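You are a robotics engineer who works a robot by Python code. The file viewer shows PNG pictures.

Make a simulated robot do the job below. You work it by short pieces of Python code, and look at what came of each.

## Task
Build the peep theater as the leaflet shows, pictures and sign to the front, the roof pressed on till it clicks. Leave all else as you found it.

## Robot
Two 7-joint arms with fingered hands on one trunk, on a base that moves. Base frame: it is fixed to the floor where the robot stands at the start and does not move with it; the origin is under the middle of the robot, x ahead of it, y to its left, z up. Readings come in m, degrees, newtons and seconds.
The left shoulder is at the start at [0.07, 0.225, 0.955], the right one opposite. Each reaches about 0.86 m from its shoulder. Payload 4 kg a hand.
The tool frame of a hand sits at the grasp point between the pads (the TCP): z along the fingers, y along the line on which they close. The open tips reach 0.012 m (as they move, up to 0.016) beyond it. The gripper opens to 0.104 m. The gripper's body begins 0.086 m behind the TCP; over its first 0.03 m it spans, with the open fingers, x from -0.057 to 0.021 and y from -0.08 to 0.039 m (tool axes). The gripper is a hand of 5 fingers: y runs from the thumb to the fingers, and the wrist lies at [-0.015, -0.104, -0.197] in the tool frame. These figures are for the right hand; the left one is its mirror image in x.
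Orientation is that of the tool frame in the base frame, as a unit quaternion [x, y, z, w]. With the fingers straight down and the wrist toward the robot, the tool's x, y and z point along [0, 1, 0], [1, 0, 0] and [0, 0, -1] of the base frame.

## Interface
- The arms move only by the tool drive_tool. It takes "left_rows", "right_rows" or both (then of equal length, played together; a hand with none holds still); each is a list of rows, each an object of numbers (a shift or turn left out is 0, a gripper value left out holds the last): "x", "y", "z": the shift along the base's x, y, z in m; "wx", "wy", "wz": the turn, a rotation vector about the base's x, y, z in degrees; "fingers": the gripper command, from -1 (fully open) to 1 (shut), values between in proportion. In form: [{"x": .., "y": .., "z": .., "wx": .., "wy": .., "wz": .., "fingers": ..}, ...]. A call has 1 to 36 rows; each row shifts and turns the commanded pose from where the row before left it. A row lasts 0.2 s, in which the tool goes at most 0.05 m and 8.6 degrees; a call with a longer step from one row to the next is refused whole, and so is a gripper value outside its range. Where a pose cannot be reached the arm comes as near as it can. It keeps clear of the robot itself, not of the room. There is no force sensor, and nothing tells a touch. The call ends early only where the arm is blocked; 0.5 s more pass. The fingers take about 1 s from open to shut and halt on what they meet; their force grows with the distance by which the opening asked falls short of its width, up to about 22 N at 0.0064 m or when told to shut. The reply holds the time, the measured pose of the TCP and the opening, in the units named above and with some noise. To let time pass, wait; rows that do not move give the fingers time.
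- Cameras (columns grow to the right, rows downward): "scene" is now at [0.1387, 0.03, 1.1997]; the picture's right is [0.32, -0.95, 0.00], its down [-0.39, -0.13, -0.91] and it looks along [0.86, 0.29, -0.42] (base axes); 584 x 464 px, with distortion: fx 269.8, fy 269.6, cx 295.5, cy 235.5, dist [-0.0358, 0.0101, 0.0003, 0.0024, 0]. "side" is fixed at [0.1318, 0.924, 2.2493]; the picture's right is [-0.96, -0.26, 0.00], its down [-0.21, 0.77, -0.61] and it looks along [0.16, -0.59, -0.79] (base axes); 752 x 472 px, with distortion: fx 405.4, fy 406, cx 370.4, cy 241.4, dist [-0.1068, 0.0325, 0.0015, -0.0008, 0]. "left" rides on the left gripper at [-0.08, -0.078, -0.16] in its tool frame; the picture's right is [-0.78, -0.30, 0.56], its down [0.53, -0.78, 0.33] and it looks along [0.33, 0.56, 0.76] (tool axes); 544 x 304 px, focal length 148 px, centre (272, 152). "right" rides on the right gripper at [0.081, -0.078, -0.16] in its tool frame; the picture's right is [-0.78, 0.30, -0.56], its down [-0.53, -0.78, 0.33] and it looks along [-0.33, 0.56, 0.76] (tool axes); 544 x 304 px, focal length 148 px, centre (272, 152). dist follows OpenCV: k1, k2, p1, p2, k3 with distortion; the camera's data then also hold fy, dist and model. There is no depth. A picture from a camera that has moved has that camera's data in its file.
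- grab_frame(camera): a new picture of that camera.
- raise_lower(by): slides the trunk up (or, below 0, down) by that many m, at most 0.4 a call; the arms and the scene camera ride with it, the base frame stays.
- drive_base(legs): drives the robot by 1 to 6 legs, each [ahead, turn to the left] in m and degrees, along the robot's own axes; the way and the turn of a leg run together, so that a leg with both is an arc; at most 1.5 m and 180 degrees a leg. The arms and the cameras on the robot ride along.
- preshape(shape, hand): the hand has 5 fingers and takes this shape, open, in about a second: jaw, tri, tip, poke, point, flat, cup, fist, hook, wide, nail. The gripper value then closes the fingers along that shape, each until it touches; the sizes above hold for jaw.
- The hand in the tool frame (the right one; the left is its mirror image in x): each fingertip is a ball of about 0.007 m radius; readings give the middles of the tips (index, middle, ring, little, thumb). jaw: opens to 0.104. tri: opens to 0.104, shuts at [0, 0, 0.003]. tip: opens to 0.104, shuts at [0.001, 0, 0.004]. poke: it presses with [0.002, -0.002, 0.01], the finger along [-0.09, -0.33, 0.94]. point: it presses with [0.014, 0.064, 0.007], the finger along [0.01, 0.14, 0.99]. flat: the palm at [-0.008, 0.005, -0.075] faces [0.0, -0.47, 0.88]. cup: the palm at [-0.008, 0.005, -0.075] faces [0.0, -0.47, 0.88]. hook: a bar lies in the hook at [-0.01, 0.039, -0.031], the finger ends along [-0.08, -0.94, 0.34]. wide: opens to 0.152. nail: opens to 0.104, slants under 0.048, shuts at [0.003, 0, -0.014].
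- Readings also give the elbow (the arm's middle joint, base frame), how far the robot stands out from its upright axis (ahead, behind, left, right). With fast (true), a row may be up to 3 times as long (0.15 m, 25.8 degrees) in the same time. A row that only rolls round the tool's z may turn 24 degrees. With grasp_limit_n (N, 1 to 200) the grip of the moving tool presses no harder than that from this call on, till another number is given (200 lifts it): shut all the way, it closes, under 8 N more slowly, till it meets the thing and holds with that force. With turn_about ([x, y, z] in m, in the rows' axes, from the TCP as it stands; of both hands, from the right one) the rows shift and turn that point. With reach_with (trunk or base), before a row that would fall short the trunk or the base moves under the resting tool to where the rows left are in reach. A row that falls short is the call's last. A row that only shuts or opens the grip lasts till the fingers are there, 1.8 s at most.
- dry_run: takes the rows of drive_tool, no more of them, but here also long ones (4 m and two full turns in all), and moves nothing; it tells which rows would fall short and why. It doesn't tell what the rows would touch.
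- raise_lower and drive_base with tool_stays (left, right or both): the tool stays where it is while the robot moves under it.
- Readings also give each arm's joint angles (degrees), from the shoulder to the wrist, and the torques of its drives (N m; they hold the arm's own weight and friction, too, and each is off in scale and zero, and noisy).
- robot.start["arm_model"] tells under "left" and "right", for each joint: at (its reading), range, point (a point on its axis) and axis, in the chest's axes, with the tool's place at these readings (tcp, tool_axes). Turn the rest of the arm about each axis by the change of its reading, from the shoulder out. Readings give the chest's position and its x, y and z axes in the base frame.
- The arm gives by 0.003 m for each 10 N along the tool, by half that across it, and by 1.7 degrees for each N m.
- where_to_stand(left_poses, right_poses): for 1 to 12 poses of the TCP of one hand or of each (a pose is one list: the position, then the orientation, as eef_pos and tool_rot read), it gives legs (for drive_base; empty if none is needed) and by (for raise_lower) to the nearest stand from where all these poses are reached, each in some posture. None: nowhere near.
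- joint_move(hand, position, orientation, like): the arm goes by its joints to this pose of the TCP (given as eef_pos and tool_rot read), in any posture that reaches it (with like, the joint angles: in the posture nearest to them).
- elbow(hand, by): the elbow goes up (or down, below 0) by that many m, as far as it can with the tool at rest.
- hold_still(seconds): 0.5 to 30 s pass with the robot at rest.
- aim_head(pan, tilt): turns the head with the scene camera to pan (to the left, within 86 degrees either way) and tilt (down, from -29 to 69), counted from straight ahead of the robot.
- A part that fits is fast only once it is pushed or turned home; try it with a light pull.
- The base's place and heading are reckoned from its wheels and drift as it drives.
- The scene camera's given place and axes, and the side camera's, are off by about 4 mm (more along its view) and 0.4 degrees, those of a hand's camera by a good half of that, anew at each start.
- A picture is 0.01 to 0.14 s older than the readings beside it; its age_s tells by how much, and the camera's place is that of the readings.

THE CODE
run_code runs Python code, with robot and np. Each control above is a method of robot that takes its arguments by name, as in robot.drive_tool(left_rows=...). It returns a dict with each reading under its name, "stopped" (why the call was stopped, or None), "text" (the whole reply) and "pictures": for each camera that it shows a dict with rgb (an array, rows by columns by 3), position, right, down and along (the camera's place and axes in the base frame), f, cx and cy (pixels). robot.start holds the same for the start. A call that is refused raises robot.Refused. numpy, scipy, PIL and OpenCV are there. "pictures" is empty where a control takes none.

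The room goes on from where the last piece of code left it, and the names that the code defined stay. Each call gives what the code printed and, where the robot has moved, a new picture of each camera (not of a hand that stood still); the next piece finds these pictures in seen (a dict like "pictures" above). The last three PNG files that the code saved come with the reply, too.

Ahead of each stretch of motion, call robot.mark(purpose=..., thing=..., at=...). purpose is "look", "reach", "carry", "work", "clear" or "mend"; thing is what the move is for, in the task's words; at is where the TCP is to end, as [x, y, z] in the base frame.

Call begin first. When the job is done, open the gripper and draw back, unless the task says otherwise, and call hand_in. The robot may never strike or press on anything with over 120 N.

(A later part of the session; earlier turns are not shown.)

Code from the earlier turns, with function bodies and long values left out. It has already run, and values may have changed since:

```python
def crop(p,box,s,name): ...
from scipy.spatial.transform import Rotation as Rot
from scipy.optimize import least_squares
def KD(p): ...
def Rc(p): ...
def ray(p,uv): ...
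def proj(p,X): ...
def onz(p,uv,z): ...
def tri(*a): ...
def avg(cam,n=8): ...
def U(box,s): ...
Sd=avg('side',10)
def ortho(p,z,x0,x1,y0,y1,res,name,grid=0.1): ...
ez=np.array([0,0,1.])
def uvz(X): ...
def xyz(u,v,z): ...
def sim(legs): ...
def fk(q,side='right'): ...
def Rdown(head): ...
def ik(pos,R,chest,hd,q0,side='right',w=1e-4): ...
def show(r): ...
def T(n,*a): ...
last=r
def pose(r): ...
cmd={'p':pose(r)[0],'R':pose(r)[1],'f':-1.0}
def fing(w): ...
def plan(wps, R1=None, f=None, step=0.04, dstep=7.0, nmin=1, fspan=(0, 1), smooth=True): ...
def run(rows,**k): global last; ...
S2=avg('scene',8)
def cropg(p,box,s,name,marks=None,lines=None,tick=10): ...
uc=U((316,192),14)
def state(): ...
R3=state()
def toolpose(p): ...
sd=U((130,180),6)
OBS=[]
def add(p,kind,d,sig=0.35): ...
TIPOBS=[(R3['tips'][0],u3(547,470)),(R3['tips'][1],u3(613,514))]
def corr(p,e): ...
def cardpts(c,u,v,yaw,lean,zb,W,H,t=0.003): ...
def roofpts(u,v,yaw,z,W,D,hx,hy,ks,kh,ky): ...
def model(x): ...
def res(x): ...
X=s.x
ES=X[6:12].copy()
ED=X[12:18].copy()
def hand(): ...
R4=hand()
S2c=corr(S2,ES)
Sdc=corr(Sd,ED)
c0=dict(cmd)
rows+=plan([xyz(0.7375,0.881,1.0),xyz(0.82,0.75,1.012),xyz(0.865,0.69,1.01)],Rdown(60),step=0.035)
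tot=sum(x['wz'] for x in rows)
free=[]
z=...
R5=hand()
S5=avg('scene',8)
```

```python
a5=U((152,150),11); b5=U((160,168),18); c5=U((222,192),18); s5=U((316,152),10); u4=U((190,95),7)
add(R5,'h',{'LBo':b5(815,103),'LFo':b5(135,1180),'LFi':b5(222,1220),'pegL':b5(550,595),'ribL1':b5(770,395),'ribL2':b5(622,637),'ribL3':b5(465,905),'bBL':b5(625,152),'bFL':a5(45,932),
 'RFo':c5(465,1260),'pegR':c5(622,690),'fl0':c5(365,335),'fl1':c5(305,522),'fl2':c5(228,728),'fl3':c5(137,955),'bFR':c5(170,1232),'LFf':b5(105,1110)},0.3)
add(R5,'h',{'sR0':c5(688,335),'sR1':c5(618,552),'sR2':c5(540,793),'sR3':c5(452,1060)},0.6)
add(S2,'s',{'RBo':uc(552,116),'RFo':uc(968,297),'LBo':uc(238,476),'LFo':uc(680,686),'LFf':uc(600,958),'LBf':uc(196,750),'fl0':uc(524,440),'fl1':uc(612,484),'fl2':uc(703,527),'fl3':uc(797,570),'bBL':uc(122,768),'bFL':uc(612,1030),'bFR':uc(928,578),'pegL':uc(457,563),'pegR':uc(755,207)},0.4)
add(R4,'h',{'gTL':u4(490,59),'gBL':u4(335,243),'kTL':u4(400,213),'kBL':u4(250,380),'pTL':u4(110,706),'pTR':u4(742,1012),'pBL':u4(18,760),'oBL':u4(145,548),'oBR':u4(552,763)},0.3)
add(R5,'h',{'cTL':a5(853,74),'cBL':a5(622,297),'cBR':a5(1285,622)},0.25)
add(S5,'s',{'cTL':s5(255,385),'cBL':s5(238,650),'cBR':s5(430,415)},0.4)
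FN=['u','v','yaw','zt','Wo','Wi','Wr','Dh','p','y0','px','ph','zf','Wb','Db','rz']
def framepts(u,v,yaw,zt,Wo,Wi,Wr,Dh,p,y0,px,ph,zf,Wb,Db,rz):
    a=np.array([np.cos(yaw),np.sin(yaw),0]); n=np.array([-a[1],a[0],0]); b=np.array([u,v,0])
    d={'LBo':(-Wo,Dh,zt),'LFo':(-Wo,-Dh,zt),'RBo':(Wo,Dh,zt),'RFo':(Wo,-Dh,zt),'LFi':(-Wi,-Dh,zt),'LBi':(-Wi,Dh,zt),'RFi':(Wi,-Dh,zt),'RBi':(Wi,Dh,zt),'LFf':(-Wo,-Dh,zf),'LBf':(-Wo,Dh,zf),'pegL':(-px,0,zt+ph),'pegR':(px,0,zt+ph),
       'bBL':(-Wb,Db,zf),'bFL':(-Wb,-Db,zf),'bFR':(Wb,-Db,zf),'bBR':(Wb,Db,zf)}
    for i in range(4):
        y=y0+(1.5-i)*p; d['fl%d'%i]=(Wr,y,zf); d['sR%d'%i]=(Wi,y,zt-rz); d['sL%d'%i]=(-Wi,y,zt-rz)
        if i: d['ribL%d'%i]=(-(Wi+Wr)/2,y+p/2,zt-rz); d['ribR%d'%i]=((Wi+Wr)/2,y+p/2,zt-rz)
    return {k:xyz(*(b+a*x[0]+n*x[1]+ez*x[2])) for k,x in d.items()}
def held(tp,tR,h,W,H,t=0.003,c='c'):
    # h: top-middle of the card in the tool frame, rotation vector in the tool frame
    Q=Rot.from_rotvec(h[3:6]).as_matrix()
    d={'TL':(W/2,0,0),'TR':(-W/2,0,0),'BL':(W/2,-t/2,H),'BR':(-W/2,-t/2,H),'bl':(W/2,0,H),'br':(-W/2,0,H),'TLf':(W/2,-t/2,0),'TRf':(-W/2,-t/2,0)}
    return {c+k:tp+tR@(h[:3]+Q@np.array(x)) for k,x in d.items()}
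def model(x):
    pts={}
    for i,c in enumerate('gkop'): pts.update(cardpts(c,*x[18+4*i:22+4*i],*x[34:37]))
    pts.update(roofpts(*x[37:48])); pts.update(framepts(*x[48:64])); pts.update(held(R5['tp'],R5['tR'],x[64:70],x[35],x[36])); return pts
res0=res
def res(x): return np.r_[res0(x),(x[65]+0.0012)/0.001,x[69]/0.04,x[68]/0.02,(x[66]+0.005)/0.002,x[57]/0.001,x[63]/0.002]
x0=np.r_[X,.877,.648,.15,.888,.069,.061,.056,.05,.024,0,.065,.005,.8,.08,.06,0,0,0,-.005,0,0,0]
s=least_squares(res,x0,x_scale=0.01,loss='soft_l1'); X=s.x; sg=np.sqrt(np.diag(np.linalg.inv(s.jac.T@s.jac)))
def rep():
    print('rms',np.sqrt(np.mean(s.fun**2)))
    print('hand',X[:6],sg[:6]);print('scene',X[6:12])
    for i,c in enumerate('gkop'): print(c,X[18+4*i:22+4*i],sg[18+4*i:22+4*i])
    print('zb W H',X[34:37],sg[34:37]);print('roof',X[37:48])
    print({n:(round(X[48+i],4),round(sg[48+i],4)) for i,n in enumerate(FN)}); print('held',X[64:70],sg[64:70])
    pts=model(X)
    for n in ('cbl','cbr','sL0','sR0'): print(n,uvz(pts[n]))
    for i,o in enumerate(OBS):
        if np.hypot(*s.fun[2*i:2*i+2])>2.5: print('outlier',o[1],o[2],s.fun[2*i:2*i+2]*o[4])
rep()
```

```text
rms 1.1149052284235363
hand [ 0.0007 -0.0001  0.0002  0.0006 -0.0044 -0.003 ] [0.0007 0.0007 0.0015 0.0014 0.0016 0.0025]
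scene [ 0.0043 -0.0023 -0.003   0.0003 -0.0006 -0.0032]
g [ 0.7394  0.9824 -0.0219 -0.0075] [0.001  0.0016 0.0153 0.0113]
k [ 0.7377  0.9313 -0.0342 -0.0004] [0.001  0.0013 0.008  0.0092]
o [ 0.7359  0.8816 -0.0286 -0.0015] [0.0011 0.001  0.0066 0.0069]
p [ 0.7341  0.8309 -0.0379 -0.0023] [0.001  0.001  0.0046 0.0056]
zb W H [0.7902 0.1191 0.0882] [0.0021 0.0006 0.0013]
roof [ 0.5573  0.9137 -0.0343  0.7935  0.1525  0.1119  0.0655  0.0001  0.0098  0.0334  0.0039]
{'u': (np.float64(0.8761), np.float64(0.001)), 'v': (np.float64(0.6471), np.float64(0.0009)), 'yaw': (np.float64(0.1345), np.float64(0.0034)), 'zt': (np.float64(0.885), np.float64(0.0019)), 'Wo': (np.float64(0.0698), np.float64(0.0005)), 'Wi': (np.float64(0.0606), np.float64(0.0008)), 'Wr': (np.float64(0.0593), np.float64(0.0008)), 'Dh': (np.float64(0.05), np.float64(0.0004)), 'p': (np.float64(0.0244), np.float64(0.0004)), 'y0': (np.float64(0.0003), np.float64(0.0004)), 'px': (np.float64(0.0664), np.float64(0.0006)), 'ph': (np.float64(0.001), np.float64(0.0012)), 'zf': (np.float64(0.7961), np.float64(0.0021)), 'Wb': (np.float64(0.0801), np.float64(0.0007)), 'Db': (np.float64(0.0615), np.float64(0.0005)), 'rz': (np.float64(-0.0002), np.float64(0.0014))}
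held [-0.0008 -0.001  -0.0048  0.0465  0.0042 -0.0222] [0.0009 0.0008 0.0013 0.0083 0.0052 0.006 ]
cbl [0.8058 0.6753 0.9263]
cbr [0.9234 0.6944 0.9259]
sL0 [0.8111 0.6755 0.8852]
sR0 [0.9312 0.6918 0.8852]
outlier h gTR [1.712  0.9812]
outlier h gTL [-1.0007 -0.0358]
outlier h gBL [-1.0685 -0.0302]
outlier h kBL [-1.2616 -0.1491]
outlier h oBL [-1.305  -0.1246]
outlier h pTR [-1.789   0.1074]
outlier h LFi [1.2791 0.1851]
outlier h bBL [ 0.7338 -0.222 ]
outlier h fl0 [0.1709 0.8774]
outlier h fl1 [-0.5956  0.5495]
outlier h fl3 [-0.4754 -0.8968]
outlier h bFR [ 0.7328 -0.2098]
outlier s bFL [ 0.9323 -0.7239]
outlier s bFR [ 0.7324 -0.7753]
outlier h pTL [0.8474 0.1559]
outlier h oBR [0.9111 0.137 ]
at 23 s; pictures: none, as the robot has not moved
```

```python
OBS=[o for o in OBS if not (o[2]=='gTR' and o[0] is not S2 and o[1]=='h') and o[2] not in('LFi',) and not (o[1]=='s' and o[2] in('bFL','bFR'))]
PICS=[]
def pidx(p):
    for i,q in enumerate(PICS):
        if q is p: return i
    PICS.append(p); return len(PICS)-1
for o in OBS: pidx(o[0])
NB=70
def groups():
    G={}
    for o in OBS: G.setdefault(pidx(o[0]),[]).append(o)
    return G
G=groups()
def res(x):
    E={'h':x[0:6],'s':x[6:12],'d':x[12:18]}; pts=model(x); out=[]
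    for i,os_ in G.items():
        e=x[NB+6*i:NB+6*i+6]; p=corr(PICS[i],E[os_[0][1]]+(0 if PICS[i] is R5 else 0)+e)
        if PICS[i] is R5:
            q=corr(R5,e); tp,tR=toolpose(q); pts5=held(tp,tR,x[64:70],x[35],x[36]); pts.update(pts5)
    for i,os_ in G.items():
        e=x[NB+6*i:NB+6*i+6]; p=corr(PICS[i],E[os_[0][1]]+e)
        out+=list(((proj(p,[pts[o[2]] for o in os_])-[o[3] for o in os_])/np.array([[o[4]] for o in os_])).ravel())
    tp,tR=toolpose(R3)
    for t,q in TIPOBS: out+=list((proj(corr(R3,E['h']),tp+tR@t)[0]-q)/0.7)
    out+=list(x[0:3]/0.002)+list(x[3:6]/0.005)+list(x[6:9]/0.004)+list(x[9:12]/0.007)+list(x[12:15]/0.01)+list(x[15:18]/0.01)
    out+=[x[21+4*i]/0.03 for i in range(4)]
    out+=[(x[65]+0.0012)/0.001,x[69]/0.04,x[68]/0.02,(x[66]+0.005)/0.002,x[57]/0.001,x[63]/0.002]
    out+=list((x[NB:].reshape(-1,6)/np.array([.0007]*3+[.0015]*3)).ravel())
    return np.array(out)
s=least_squares(res,np.r_[X[:NB],np.zeros(6*len(PICS))],x_scale=0.01,loss='soft_l1',max_nfev=30); X=s.x; sg=np.sqrt(np.diag(np.linalg.inv(s.jac.T@s.jac)))
OBS=[o for i in G for o in G[i]]
rep(); print(X[NB:].reshape(-1,6)*1000)
```

```text
rms 0.729582420509104
hand [ 0.0013 -0.0003 -0.0001  0.0016 -0.001  -0.0016] [0.0008 0.0008 0.0016 0.0022 0.0025 0.0032]
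scene [ 0.0046 -0.0024 -0.0023  0.0003 -0.0001 -0.0025]
g [ 0.7389  0.98   -0.0302 -0.0048] [0.0012 0.0018 0.014  0.0113]
k [ 0.7371  0.9298 -0.0328  0.0019] [0.0011 0.0015 0.0083 0.0092]
o [ 0.7352  0.8806 -0.0252 -0.002 ] [0.0011 0.0012 0.0071 0.0072]
p [ 0.7338  0.8306 -0.0354 -0.0043] [0.0011 0.0012 0.005  0.0071]
zb W H [0.7924 0.119  0.0874] [0.0024 0.0007 0.0013]
roof [ 0.5566  0.9115 -0.0335  0.7959  0.1516  0.111   0.065   0.0001  0.0097  0.0329  0.0041]
{'u': (np.float64(0.8755), np.float64(0.0015)), 'v': (np.float64(0.6469), np.float64(0.0012)), 'yaw': (np.float64(0.1376), np.float64(0.0041)), 'zt': (np.float64(0.8865), np.float64(0.0025)), 'Wo': (np.float64(0.0696), np.float64(0.0006)), 'Wi': (np.float64(0.0592), np.float64(0.001)), 'Wr': (np.float64(0.0595), np.float64(0.0009)), 'Dh': (np.float64(0.0499), np.float64(0.0004)), 'p': (np.float64(0.0241), np.float64(0.0004)), 'y0': (np.float64(0.0), np.float64(0.0004)), 'px': (np.float64(0.0661), np.float64(0.0006)), 'ph': (np.float64(0.0008), np.float64(0.0012)), 'zf': (np.float64(0.7979), np.float64(0.0029)), 'Wb': (np.float64(0.0799), np.float64(0.0008)), 'Db': (np.float64(0.0615), np.float64(0.0006)), 'rz': (np.float64(-0.0012), np.float64(0.0017))}
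held [-0.0007 -0.0009 -0.0044  0.0534  0.0069 -0.0237] [0.0009 0.0008 0.0014 0.0087 0.0052 0.0062]
cbl [0.8056 0.6748 0.9269]
cbr [0.9231 0.694  0.9262]
sL0 [0.8119 0.6747 0.8877]
sR0 [0.9292 0.6909 0.8877]
outlier h bBL [ 0.7955 -0.355 ]
outlier h fl0 [0.2965 1.0569]
outlier h fl1 [-0.4311  0.6642]
outlier h fl3 [-0.2108 -0.959 ]
outlier h bFR [ 0.8588 -0.2222]
outlier h oBR [0.8774 0.1954]
[[-0.0178  0.0592 -0.0971  0.2364  0.4915 -0.0032]
 [ 0.1011 -0.0488 -0.1607 -0.1128 -0.2843  0.0239]
 [-0.9408  0.0672  0.0704  0.3073  1.7985 -0.4965]
 [ 0.0586 -0.0075  0.0383  0.0399 -0.2014 -0.0765]
 [ 0.1217  0.0667 -0.0059  0.1432 -0.3187  0.3468]
 [-0.0012 -0.0035 -0.0198  0.0246  0.0173 -0.1368]
 [ 0.0582 -0.3583  0.0869 -0.4773 -0.5453  0.0163]
 [ 0.4117  0.102   0.0618 -0.1079 -0.7529 -0.0335]
 [-0.066  -0.0069  0.0584  0.0842  0.5    -0.0542]]
at 23 s; pictures: none, as the robot has not moved
```

```python
EH=X[:6].copy(); ES=X[6:12].copy(); FR=X[48:64].copy(); CW,CH=X[35],X[36]; HH=X[64:70].copy(); CARDS={c:X[18+4*i:22+4*i].copy() for i,c in enumerate('gkop')}; ROOF=X[37:48].copy()
def slotc(i,F=None):
    F=FR if F is None else F
    y=F[9]+(1.5-i)*F[8]; return np.array([F[0]-np.sin(F[2])*y,F[1]+np.cos(F[2])*y])
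def tool_for(h,i,zbot,F=None):
    F=FR if F is None else F
    C=Rdown(52+np.degrees(F[2])); Q=Rot.from_rotvec(h[3:6]).as_matrix(); R=C@Q.T
    top=xyz(*slotc(i,F),zbot+CH); return top-R@h[:3],R
p,R=tool_for(HH,0,FR[3]+0.007); print(uvz(p),np.degrees(Rot.from_matrix(R@cmd['R'].T).as_rotvec()))
BIAS=xyz(-0.0012,-0.0003,-0.001)   # mean offset of reached from commanded
r=run(plan([p-BIAS],R,step=0.015))
R6=hand(); S6=avg('scene',8)
def overlay(p,h,F,box,s,name,e=np.zeros(6)):
    pts=framepts(*F); pts.update(held(p['tp'],p['tR'],h,CW,CH))
    L=[('LBo','LFo'),('RBo','RFo'),('LBi','LFi'),('RBi','RFi'),('cBL','cBR'),('cBL','cTLf'),('cTLf','cTRf'),('cBR','cTRf')]
    cropg(corr(p,EH+e),box,s,name,lines=[(pts[a],pts[b]) for a,b in L],marks=[pts[k] for k in pts if k[:2] in('sL','sR','pe')])
overlay(R6,HH,FR,(142,140,292,278),9,'a.png'); cropg(R6,(142,140,292,278),9,'b.png'); cropg(S6,(316,172,396,272),12,'c.png')
```

```text
[0.8698 0.6838 0.9765] [ 2.4492 -1.8709 -1.4713]
stopped None t 23.7
R pos [1.1052, 0.0036, 0.9773] uvz [0.8687 0.6833 0.9773] rot [0.272, 0.962, 0.024, 0.013] w 0.0013
q [60.5, 105.7, -80.5, 96.9, 114.9, -32.9, -29.7] elbow uvz [0.824  0.2865 1.2724] chest [0.3945, 0.0576, 1.2335] base [0.3929, 0.0562, 50.6]
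cmd uvz [0.871  0.6841 0.9775] err mm [-2.3 -0.8 -0.2] deg [-0.18 -0.28 -0.11]
tips [[0.0089, 0.0052, 0.0032], [-0.0083, 0.0058, 0.0033], [-0.025, -0.0038, -0.0658], [-0.0373, -0.0063, -0.0715], [0.0001, -0.0078, 0.0015]]
tool uvz [0.8688 0.6841 0.9771] cmd err [-2.3  0.  -0.4] [-0.15 -0.1   0.07]
at 24 s; pictures: scene, right, side, a.png, b.png, c.png
```

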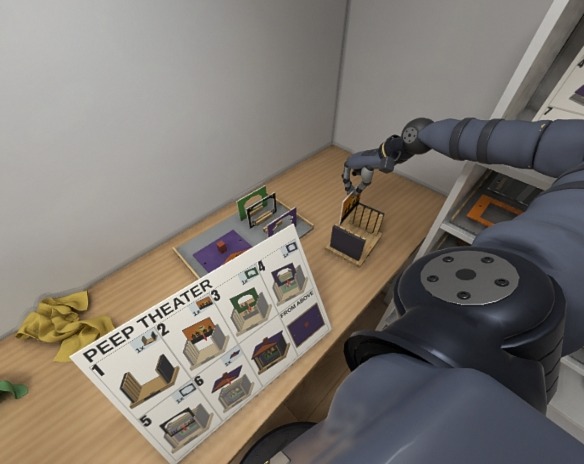

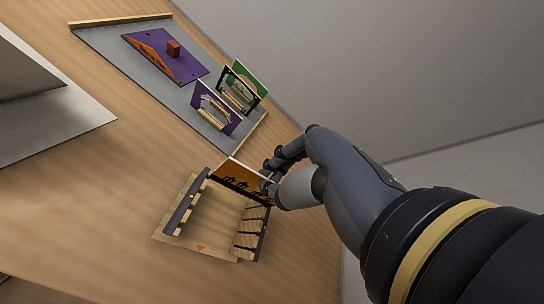

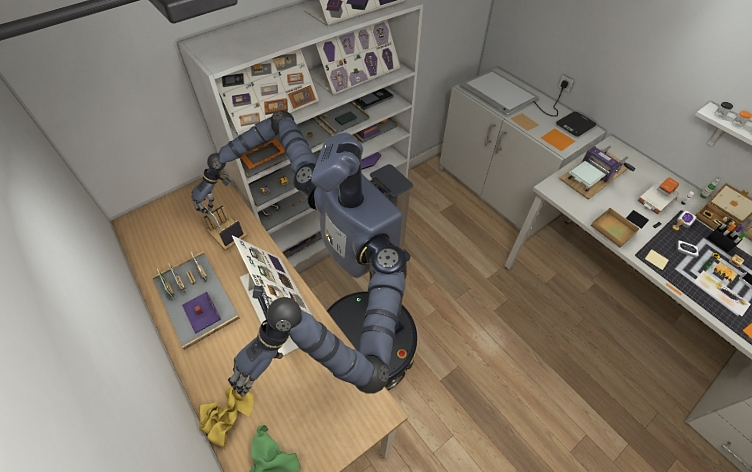

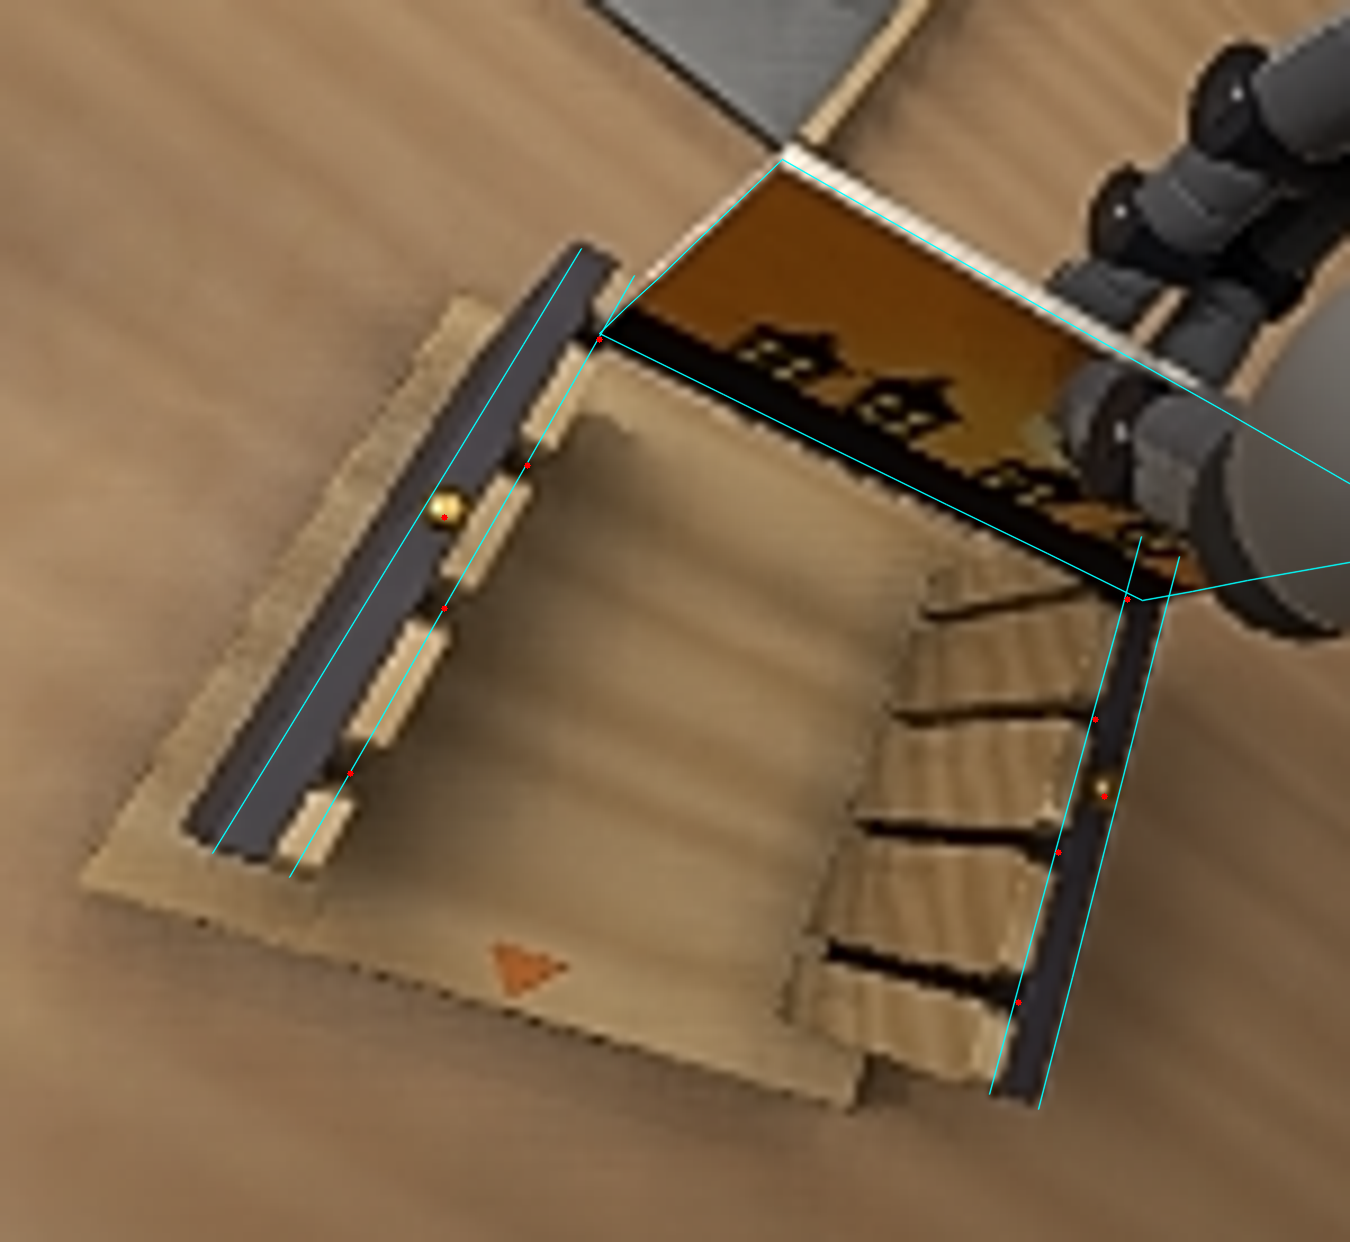

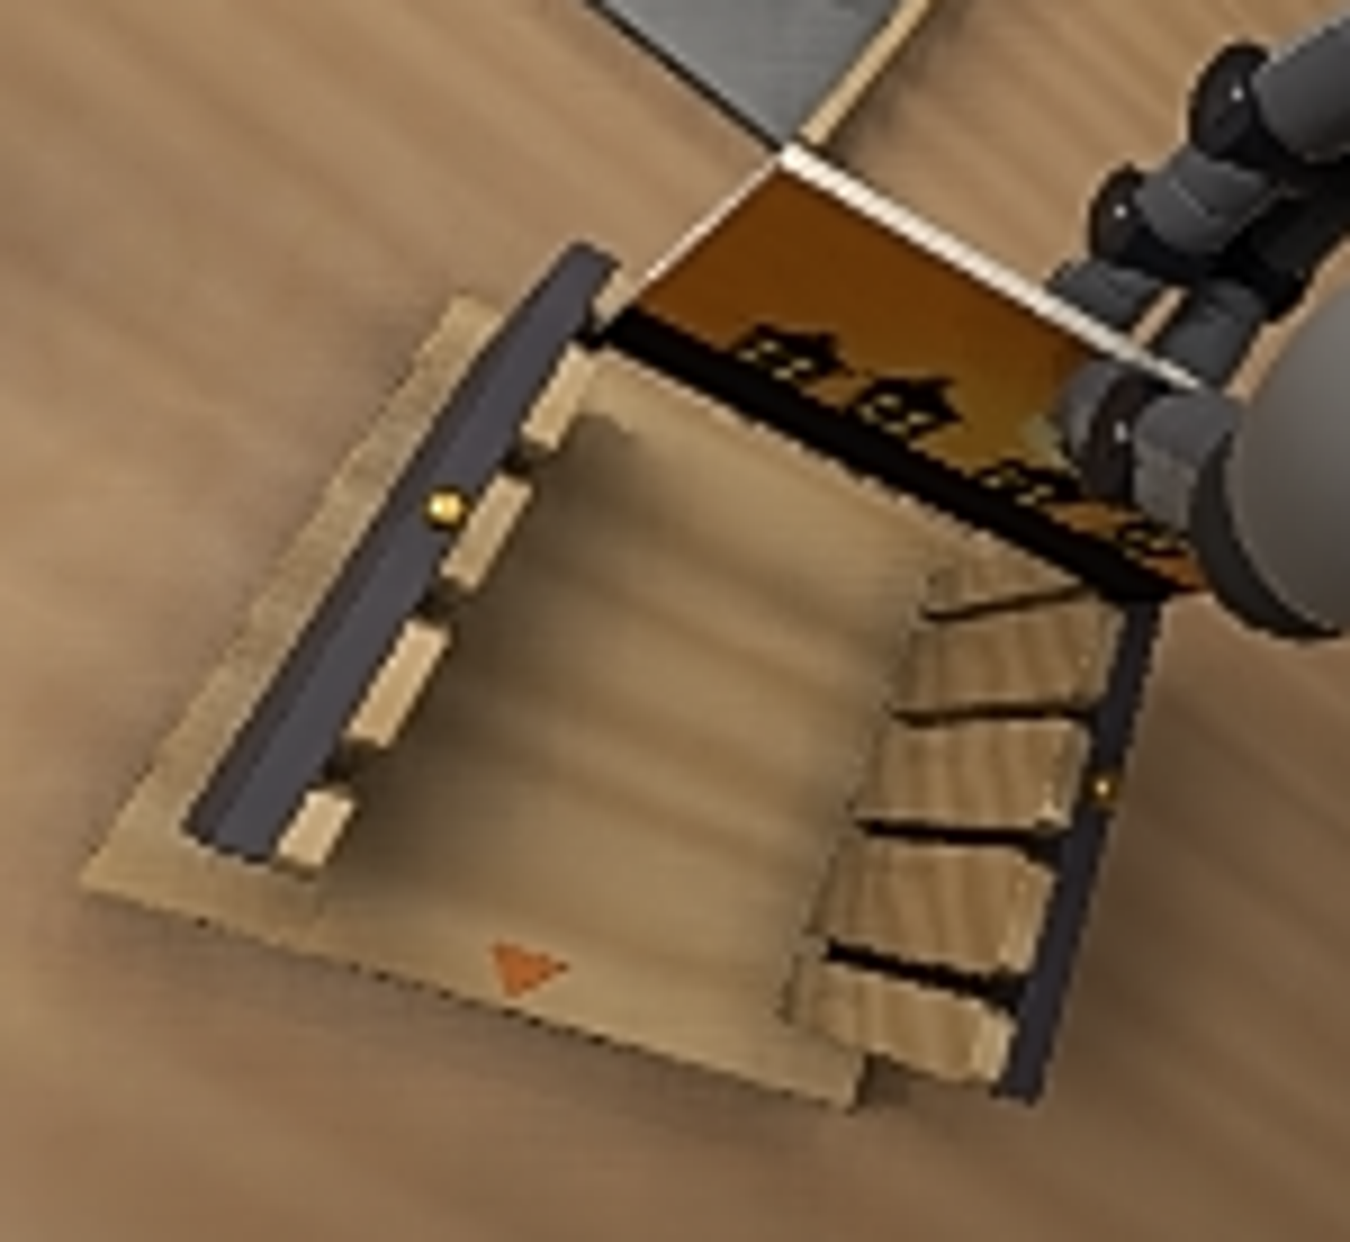

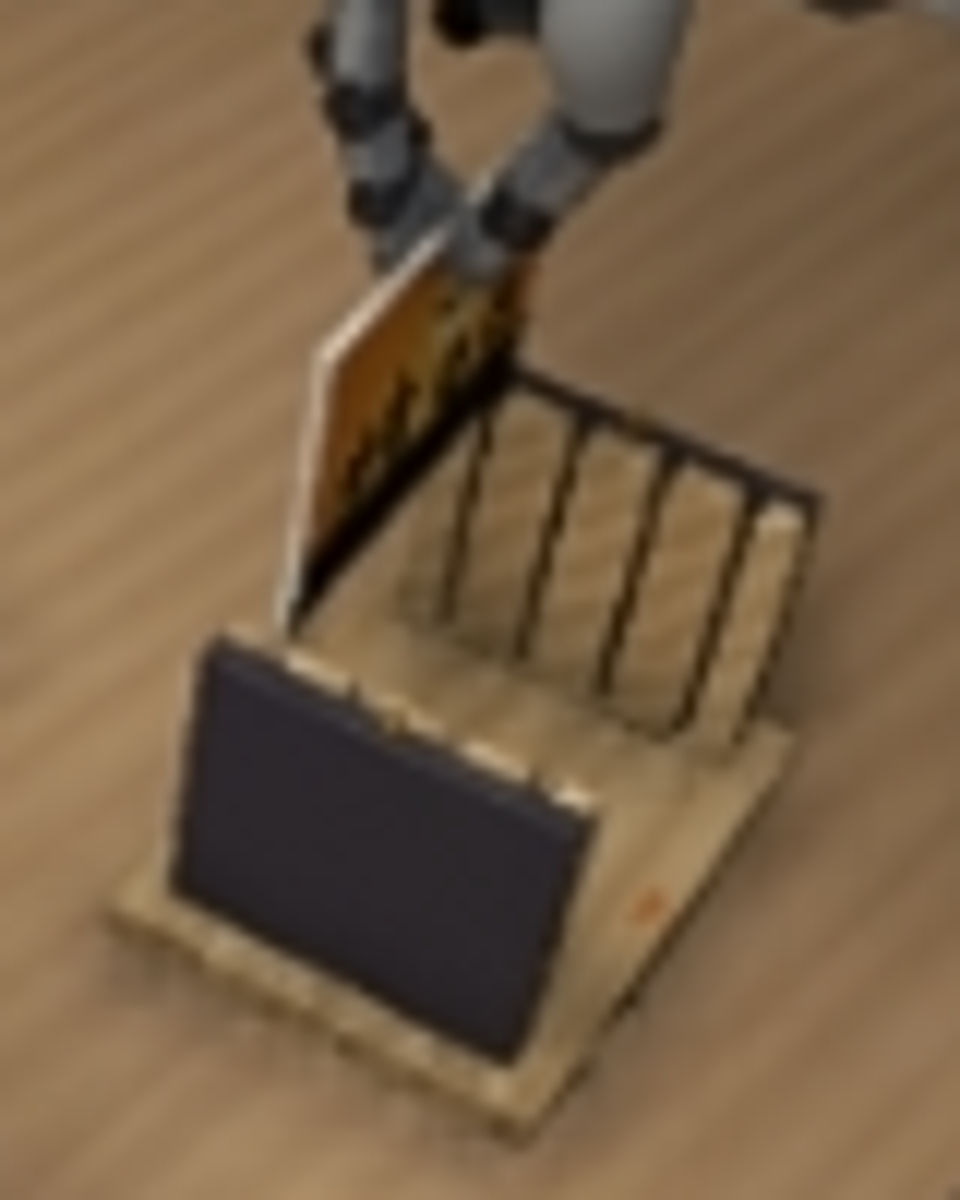

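```python
from scipy.ndimage import map_coordinates, gaussian_filter1d
def gray(p):
    if 'g' not in p: p['g']=p['rgb'].astype(float)@[.35,.45,.2]
    return p['g']
def find_edge(p,pc,A,B,inside,pol,n=6,rng=2.2,thr=8,img=None):
    # edge A-B; 'inside' is a 3-D point on one side; pol=+1: inside brighter
    g=gray(p) if img is None else img; out=[]
    a,b,c=proj(pc,[A,B,inside]); t=(b-a)/np.linalg.norm(b-a); nn=np.array([-t[1],t[0]])
    if (c-a)@nn<0: nn=-nn
    ss=np.arange(-rng-1,rng+1.01,0.1)
    for q in proj(pc,np.linspace(A,B,n)):
        pr=np.mean([map_coordinates(g,(q[None]+k*t+ss[:,None]*nn)[:,::-1].T,order=3,prefilter=False) for k in(-.7,0,.7)],0)
        d=pol*np.gradient(pr,0.1); d[:10]=d[-10:]=-1e9; i=d.argmax()
        if d[i]>thr and 10<i<len(ss)-11: out.append(q+ss[i]*nn)
    return out
def linedist(pc,A,B,qs):
    a,b=proj(pc,[A,B]); t=(b-a)/np.linalg.norm(b-a); return (np.array(qs)-a)@np.array([-t[1],t[0]])
def fpt(F,x,y,z):
    c,s_=np.cos(F[2]),np.sin(F[2]); return xyz(F[0]+c*x-s_*y,F[1]+s_*x+c*y,z)
# F: u v yaw zt Wo Wi Wr Dh p y0 px ph zf Wb Db rz ; mouth half width MH
def fedges(F,MH=0.0035,first=0):
    u,v,yaw,zt,Wo,Wi,Wr,Dh,p,y0,px,ph,zf,Wb,Db,rz=F; E=[]; f=lambda *a:fpt(F,*a)
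    for i in range(max(first,0)+1,5):
        yc=y0+(2-i)*p; lo,hi=(yc-0.005,yc+0.005) if i<4 else (-Dh+0.003,yc+0.005)
        E.append(('Li%d'%i,f(-Wi,lo,zt),f(-Wi,hi,zt),f(0,yc,zt),1,3))
        E.append(('Lr%d'%i,f(-Wr,lo,zt),f(-Wr,hi,zt),f(-1,yc,zt),1,3))
        E.append(('Ri%d'%i,f(Wi,lo,zt),f(Wi,hi,zt),f(0,yc,zt),1,3))
        yb=yc+p/2-MH; xm=-(Wi+Wr)/2
        if i>first+1: E.append(('Lb%d'%i,f(xm-.0005,yb,zt),f(xm+.0005,yb,zt),f(xm,yc,zt),1,1))
        if i<4: E.append(('Lf%d'%i,f(xm-.0005,yc-p/2+MH,zt),f(xm+.0005,yc-p/2+MH,zt),f(xm,yc,zt),1,1))
        if i>first+1: E.append(('Rb%d'%i,f(-xm-.0005,yb,zt),f(-xm+.0005,yb,zt),f(-xm,yc,zt),1,1))
    yy=min(0.025,y0+(1.5-first)*p-0.01)
    E.append(('Ro',f(Wo,-Dh+.004,zt),f(Wo,yy,zt),f(0,0,zt),-1,8))
    E.append(('LF',f(-Wo+.003,-Dh,zt),f(-Wi-.002,-Dh,zt),f(-Wo,0,zt),-1,2))
    E.append(('RF',f(Wo-.003,-Dh,zt),f(Wi+.002,-Dh,zt),f(Wo,0,zt),-1,2))
    E.append(('LB',f(-Wo+.002,Dh,zt),f(-Wi-.002,Dh,zt),f(-Wo,0,zt),-1,2))
    E.append(('Lfl',f(-Wo,-Dh+.005,zf),f(-Wo,Dh-.008,zf),f(0,0,zf),-1,8))
    E.append(('LBv',f(-Wo,Dh,zf+.015),f(-Wo,Dh,zt-.01),f(-Wo,0,zt),-1,4))
    return E
F0=FR.copy(); F0[5]=0.0608; F0[6]=0.0555; F0[0]-=0.001; F0[15]=0
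views=[R5,R6]
def unpack(x):
    F=F0.copy(); F[[0,1,2,3,4,5,6,7,8,12]]=x[:10]; return F,x[10],x[11:].reshape(-1,6)
x=np.r_[F0[[0,1,2,3,4,5,6,7,8,12]],0.0035,np.zeros(12)]; xp=x.copy()
for it in range(3):
    F,MH,es=unpack(x)
    M=[[find_edge(p,corr(p,EH+e),A,B,I,pol,n) for nm,A,B,I,pol,n in fedges(F,MH)] for p,e in zip(views,es)]
    def rs(x):
        F,MH,es=unpack(x); o=[]
        for p,e,m in zip(views,es,M):
            pc=corr(p,EH+e)
            for (nm,A,B,I,pol,n),qs in zip(fedges(F,MH),m):
                if qs: o+=list(linedist(pc,A,B,qs)/0.25)
        return np.r_[o,(es/np.array([.0007]*3+[.0015]*3)).ravel(),(x[3]-xp[3])/0.0015,(x[3]-x[9]-0.0886)/0.002]
    s=least_squares(rs,x,x_scale=0.01,loss='soft_l1'); x=s.x
F,MH,es=unpack(x); print(dict(zip(FN,F.round(4))),MH,es*1000,np.sqrt(np.mean(s.fun**2)))
for (nm,A,B,I,pol,n),qs in zip(fedges(F,MH),M[1]): print(nm,linedist(corr(R6,EH+es[1]),A,B,qs).round(2) if qs else None,end='; ')
overlay(R6,HH,F,(152,150,282,268),11,'a.png',es[1])
```

```text
{'u': np.float64(0.8746), 'v': np.float64(0.6469), 'yaw': np.float64(0.1374), 'zt': np.float64(0.8868), 'Wo': np.float64(0.0702), 'Wi': np.float64(0.0614), 'Wr': np.float64(0.0524), 'Dh': np.float64(0.0503), 'p': np.float64(0.024), 'y0': np.float64(0.0), 'px': np.float64(0.0661), 'ph': np.float64(0.0008), 'zf': np.float64(0.7972), 'Wb': np.float64(0.0799), 'Db': np.float64(0.0615), 'rz': np.float64(0.0)} 0.003603787690776701 [[ 0.0293 -0.4548  0.0589 -1.2786 -0.1254  0.4219]
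 [-0.0597  0.5035 -0.0124  0.9369 -0.5544 -0.2317]] 0.6206669380670624
Li1 [-0.08  0.02 -0.08]; Lr1 [-0.19]; Ri1 [ 0.   0.1 -0.1]; Lf1 [-0.1]; Li2 [0.02 0.02 0.02]; Lr2 None; Ri2 [-0.1 -0.1  0.1]; Lb2 [-0.2]; Lf2 [-0.01]; Rb2 [-0.6]; Li3 [0.12 0.02 0.02]; Lr3 None; Ri3 [0.  0.1 0.1]; Lb3 [0.1]; Lf3 [-0.11]; Rb3 [0.1]; Li4 [-0.08  0.02  0.12]; Lr4 None; Ri4 [-0.1  0.1  0. ]; Lb4 [0.49]; Rb4 [-0.41]; Ro [ 0.01  0.01  0.01  0.01 -0.09  0.11 -0.09  0.01]; LF [-0.01 -0.01]; RF [ 0.  -0.1]; LB [0.1 0.1]; Lfl [-0.1 -0.1 -0.  -0.  -0.  -0.1 -0.  -0.1]; LBv [0.   0.11 0.11 0.11];
at 24 s; pictures: a.png
```

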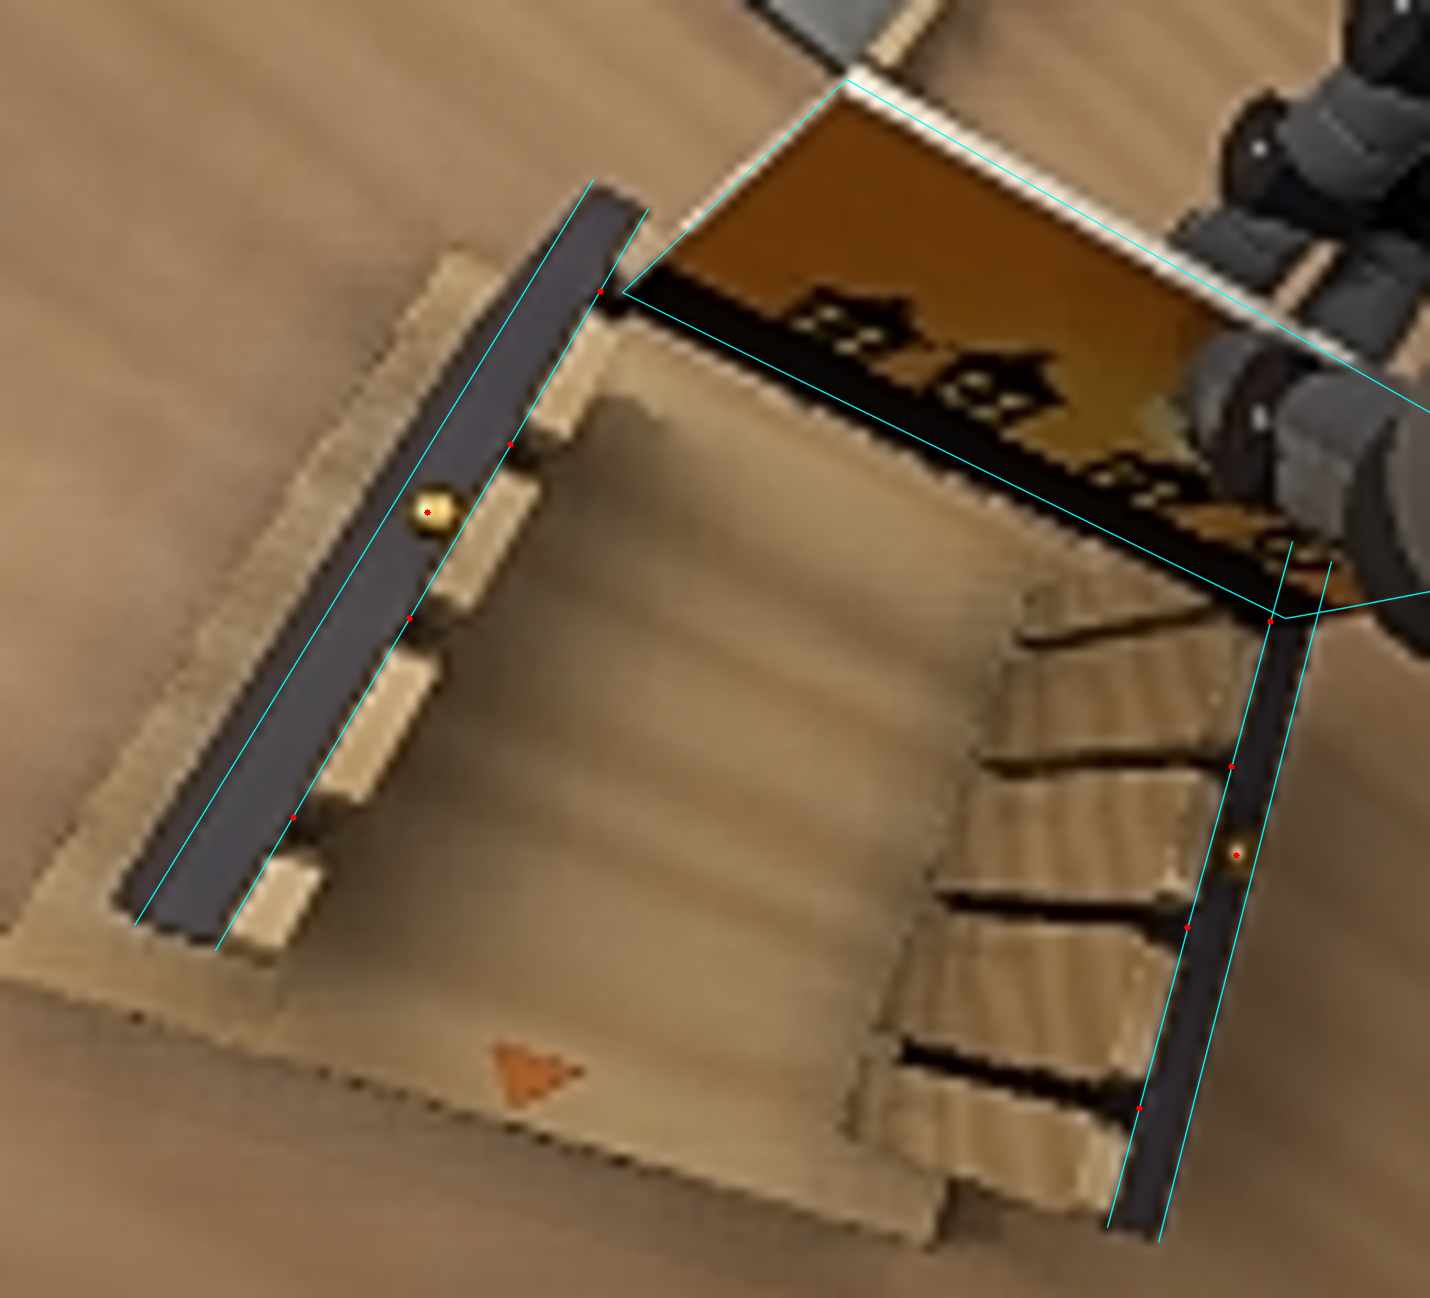

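```python
FR=F.copy(); FR[6]=0.0555; e6=es[1].copy(); e5=es[0].copy()
CT=0.003
def cpt(p,h,x,y,z): return p['tp']+p['tR']@(h[:3]+Rot.from_rotvec(h[3:6]).as_matrix()@np.array([x,y,z]))
def cedges(p,h,W,H,which='BTLK'):
    f=lambda *a:cpt(p,h,*a); t=CT/2; c=f(0,-t,H/2); E=[]
    if 'B' in which: E.append(('B',f(W/2-.008,-t,H),f(-W/2+.012,-t,H),c,-1,12))
    if 'T' in which: E.append(('T',f(W/2-.004,-t,0),f(.016,-t,0),c,-1,8))
    if 'K' in which: E.append(('K',f(W/2-.004,t,0),f(.024,t,0),c,1,6))
    if 'L' in which: E.append(('L',f(W/2,-t,.008),f(W/2,-t,H-.008),c,-1,10))
    if 'R' in which: E.append(('R',f(-W/2,-t,H-.003),f(-W/2,-t,H-.02),c,-1,3))
    return E
def fitcard(p,h0,which='BTLK',sig=np.array([.003,.0008,.002,.05,.03,.04]),hs=None,verbose=True,prior=None):
    h=h0.copy(); pc=corr(p,EH); prior=h0 if prior is None else prior
    for it in range(4):
        M=[find_edge(p,pc,A,B,I,pol,n,rng=2.2 if it<2 else 1.5) for nm,A,B,I,pol,n in cedges(p,h,CW,CH,which)]
        def rs(h):
            o=[]
            for (nm,A,B,I,pol,n),qs in zip(cedges(p,h,CW,CH,which),M):
                if qs: o+=list(linedist(pc,A,B,qs)/0.25)
            return np.r_[o,(h-prior)/sig]
        s=least_squares(rs,h,x_scale=0.01,loss='soft_l1'); h=s.x
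    if verbose:
        for (nm,A,B,I,pol,n),qs in zip(cedges(p,h,CW,CH,which),M): print(nm,linedist(pc,A,B,qs).round(2) if qs else None)
        print('h',h,np.sqrt(np.diag(np.linalg.inv(s.jac.T@s.jac))))
    return h
def infr(F,X):
    q=uvz(X); d=q[:2]-F[:2]; c,s_=np.cos(F[2]),np.sin(F[2]); return np.array([c*d[0]+s_*d[1],-s_*d[0]+c*d[1],q[2]])
def rel(p,h,e,i,F=None):
    F=FR if F is None else F
    q=dict(p); q['tp'],q['tR']=toolpose(corr(p,e)); y=F[9]+(1.5-i)*F[8]; o=[]
    for nm,x,z in (('bl',CW/2,CH),('br',-CW/2,CH),('tl',CW/2,0),('tr',-CW/2,0)):
        d=infr(F,cpt(q,h,x,0,z))-[-x,y,F[3]]; o.append(d); print(nm,(d*1000).round(1),end='  ')
    print(); return np.array(o)
h5=fitcard(R5,HH,'BTLKR'); h6=fitcard(R6,HH)
rel(R6,h5,e6,0); rel(R6,h6,e6,0); rel(R6,HH,e6,0)
```

```text
B [ 0.01  0.01 -0.09 -0.09  0.    0.   -0.   -0.    0.09  0.09  0.19 -0.11]
T [ 0.1  -0.   -0.    0.1  -0.01 -0.01 -0.01 -0.01]
K [ 0.1  -0.1  -0.11 -0.01 -0.01 -0.01]
L [ 0.    0.    0.    0.   -0.09  0.01  0.11  0.01  0.01 -0.09]
R [-0.01 -0.21  0.09]
h [-0.001  -0.0011 -0.0029  0.0598  0.0166 -0.0224] [0.0002 0.0005 0.0012 0.003  0.0043 0.0036]
B [-0.1  -0.1  -0.01 -0.01  0.19  0.58  0.18 -0.02 -0.02 -0.13 -0.13 -0.03]
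T [ 0.11  0.01  0.    0.1  -0.    0.1  -0.   -0.01]
K [-0.19 -0.1  -0.1  -0.    0.1  -0.  ]
L [ 0.08 -0.01 -0.11 -0.01 -0.1  -0.    0.1   0.1   0.11 -0.19]
h [-0.0008 -0.0013 -0.0036  0.0661  0.0176 -0.0258] [0.0003 0.0007 0.0015 0.0039 0.0054 0.0043]
bl [ 0.1 -0.9  6. ]  br [ 0.1 -1.   5.2]  tl [ 0.6 -0.2 93.3]  tr [ 0.6 -0.3 92.6]  
bl [-0.3 -1.8  6.7]  br [-0.3 -1.5  5.8]  tl [ 0.4 -0.6 94. ]  tr [ 0.4 -0.3 93.1]  
bl [ 0.6 -0.2  6.9]  br [ 0.6 -0.1  7.3]  tl [ 0.3 -0.1 94.2]  tr [ 0.3 -0.  94.6]
at 24 s; pictures: none, as the robot has not moved
```

```python
def fvec(x,y,z,F=None):
    F=FR if F is None else F
    c,s_=np.cos(F[2]),np.sin(F[2]); return xyz(c*x-s_*y,s_*x+c*y,z)
def rowv(d,**k): return dict(x=float(d[0]),y=float(d[1]),z=float(d[2]),**k)
def fitframe(p,first=0,F=None,skip=(),e0=None,sig=(.0015,.002)):
    # camera correction that makes the frame model fit this picture
    F=FR if F is None else F; e=np.zeros(6) if e0 is None else e0.copy()
    ed=[x for x in fedges(F,MH,first) if x[0][:2]!='Lr' and x[0] not in skip]
    for it in range(4):
        M=[find_edge(p,corr(p,EH+e),A,B,I,pol,n,rng=2.4 if it<2 else 1.5) for nm,A,B,I,pol,n in ed]
        def rs(e):
            pc=corr(p,EH+e); o=[]
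            for (nm,A,B,I,pol,n),qs in zip(ed,M):
                if qs: o+=list(linedist(pc,A,B,qs)/0.25)
            return np.r_[o,e/np.array([sig[0]]*3+[sig[1]]*3)]
        s=least_squares(rs,e,x_scale=0.01,loss='soft_l1'); e=s.x
    print('frame fit e',(e*1000).round(2),'n',len(s.fun)-6,'of',sum(x[5] for x in ed),'rms px',(0.25*np.sqrt(np.mean(s.fun[:-6]**2))).round(2)); return e
r=run([rowv(fvec(0,.0011,-.002)),rowv(fvec(0,0,-.003)),rowv(fvec(0,0,-.004)),rowv(fvec(0,0,-.005)),rowv(fvec(0,0,-.005))])
R7=hand(); e7=fitframe(R7); h7=fitcard(R7,h6); rel(R7,h7,e7,0)
overlay(R7,h7,FR,(142,140,292,278),8,'a.png',e7)
```

```text
stopped None t 25.0
R pos [1.1073, 0.0038, 0.958] uvz [0.8702 0.6847 0.958 ] rot [0.272, 0.962, 0.025, 0.012] w 0.0013
q [60.0, 104.3, -82.9, 95.9, 116.0, -30.0, -31.4] elbow uvz [0.824  0.2944 1.2684] chest [0.3945, 0.0576, 1.2335] base [0.3929, 0.0562, 50.6]
cmd uvz [0.8709 0.6852 0.9585] err mm [-0.6 -0.5 -0.5] deg [-0.04 -0.2  -0.11]
tips [[0.0089, 0.0052, 0.0032], [-0.0083, 0.0058, 0.0033], [-0.025, -0.0038, -0.0658], [-0.0373, -0.0063, -0.0715], [0.0001, -0.0078, 0.0015]]
tool uvz [0.8688 0.6869 0.9583] cmd err [-2.   1.8 -0.2] [-0.03 -0.21  0.01]
frame fit e [-0.36  1.37 -1.37 -0.31 -0.21  1.57] n 59 of 59 rms px 0.18
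B [-0.02 -0.02 -0.02  0.08  0.08  0.08 -0.02  0.08 -0.02 -0.12 -0.02 -0.12]
T [0.01 0.01 0.01 0.11 0.01 0.11 0.01 0.11]
K [-0.2  -0.1  -0.1   0.01  0.01  0.01]
L [ 0.02  0.03 -0.07 -0.06  0.05  0.05  0.15 -0.04 -0.14]
h [-0.0008 -0.0013 -0.0038  0.0655  0.0162 -0.0272] [0.0003 0.0006 0.0013 0.0035 0.0058 0.0042]
bl [  0.   -0.3 -11.5]  br [  0.    0.4 -12.1]  tl [ 0.4  0.7 75.8]  tr [ 0.4  1.3 75.2]
at 25 s; pictures: scene, right, side, a.png
```

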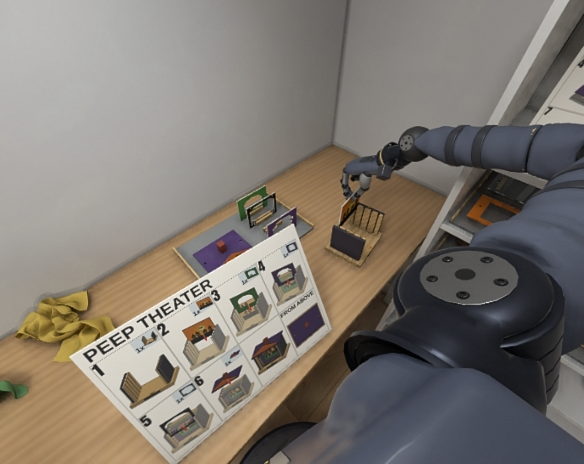

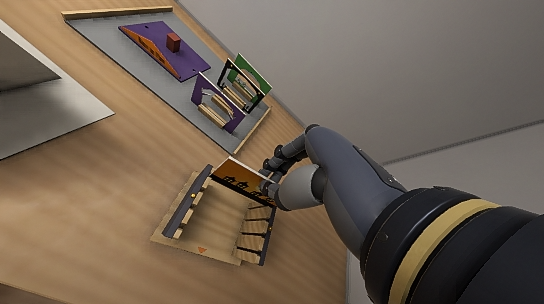

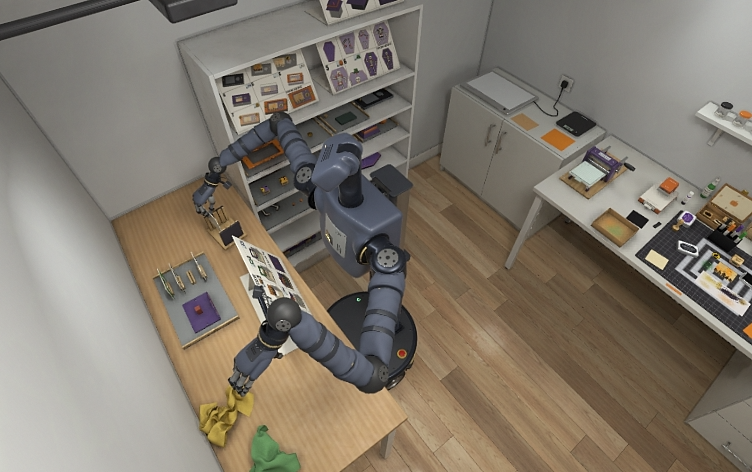

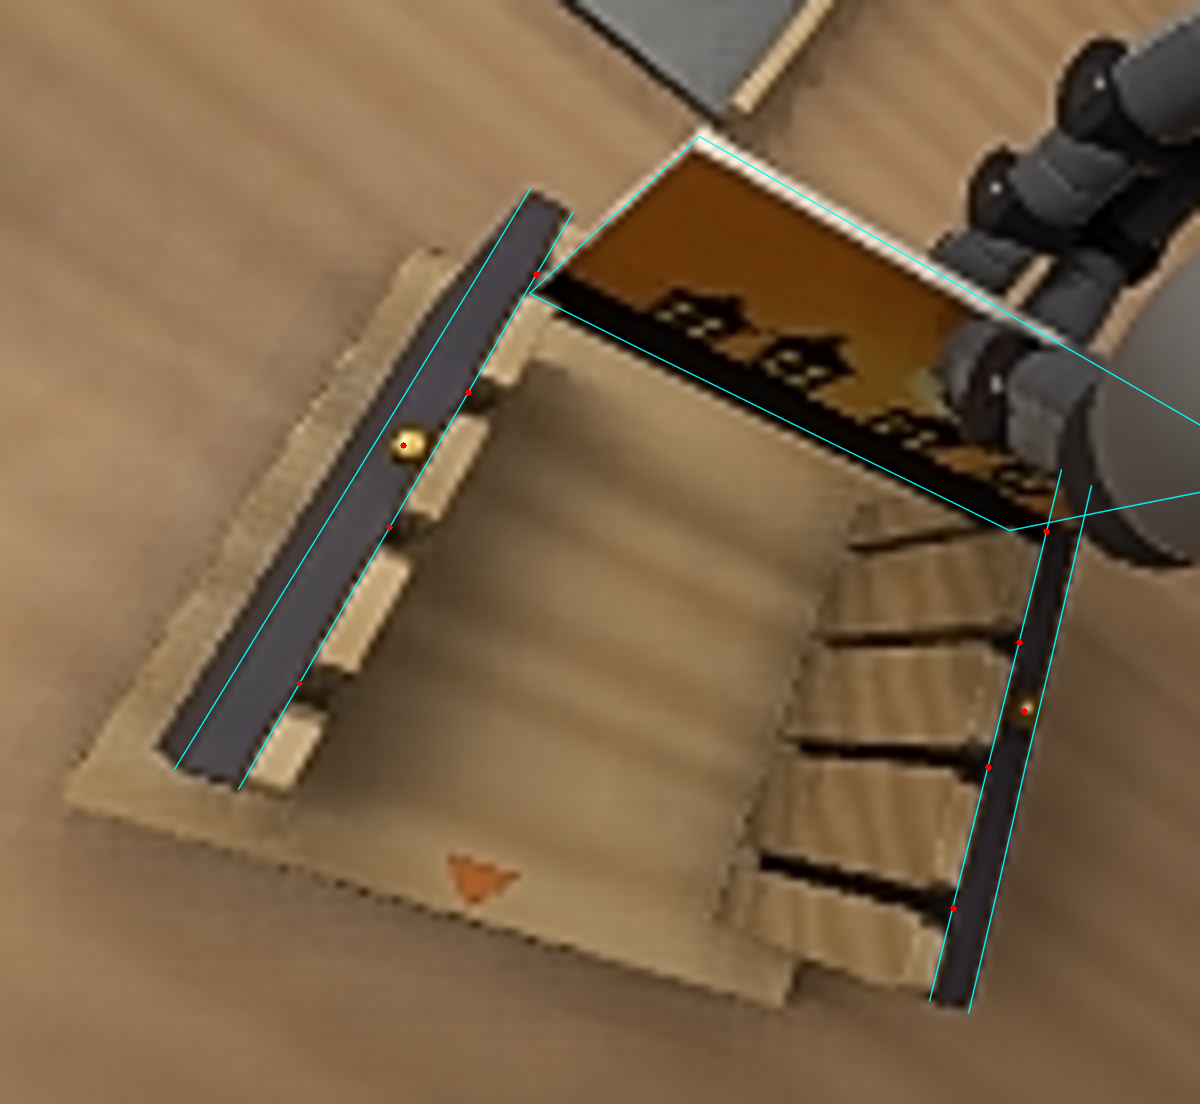

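```python
r=run(plan([cmd['p']+fvec(-.0002,-.0007,-.076)],step=0.013))
R8=hand(); e8=fitframe(R8); h8=fitcard(R8,h7,'TKB'); rel(R8,h8,e8,0)
overlay(R8,h8,FR,(110,130,330,304),6,'a.png',e8)
```

```text
stopped None t 26.9
R pos [1.106, 0.0033, 0.8829] uvz [0.8695 0.6835 0.8829] rot [0.271, 0.962, 0.026, 0.013] w 0.0013
q [59.8, 98.3, -94.3, 90.8, 126.5, -19.5, -43.8] elbow uvz [0.8302 0.3226 1.2477] chest [0.3929, 0.0578, 1.2344] base [0.3929, 0.0562, 50.6]
cmd uvz [0.8708 0.6845 0.8825] err mm [-1.3 -0.9  0.4] deg [ 0.04 -0.34 -0.  ]
tips [[0.0089, 0.0052, 0.0032], [-0.0083, 0.0058, 0.0033], [-0.025, -0.0038, -0.0658], [-0.0373, -0.0063, -0.0715], [0.0001, -0.0078, 0.0015]]
tool uvz [0.8687 0.6846 0.8824] cmd err [-2.   0.1 -0.1] [-0.03 -0.29 -0.04]
frame fit e [-0.52  0.41 -0.14 -1.01 -0.32  0.82] n 58 of 59 rms px 0.2
B [ 0.93  0.02 -0.08 -0.19 -0.09 -0.1  -0.   -0.01 -0.01  0.09  0.08]
T [ 0.01  0.01  0.1  -0.   -0.01 -0.01 -0.02  0.08]
K [-0.19  0.01  0.   -0.   -0.01 -0.01]
h [-0.0008 -0.0013 -0.0039  0.0635  0.0237 -0.0278] [0.003  0.0006 0.0013 0.0039 0.025  0.0104]
bl [ -1.3  -0.8 -87.5]  br [ -1.3  -0.2 -88.9]  tl [-0.2 -0.1 -0.1]  tr [-0.2  0.5 -1.5]
at 27 s; pictures: scene, right, side, a.png
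```

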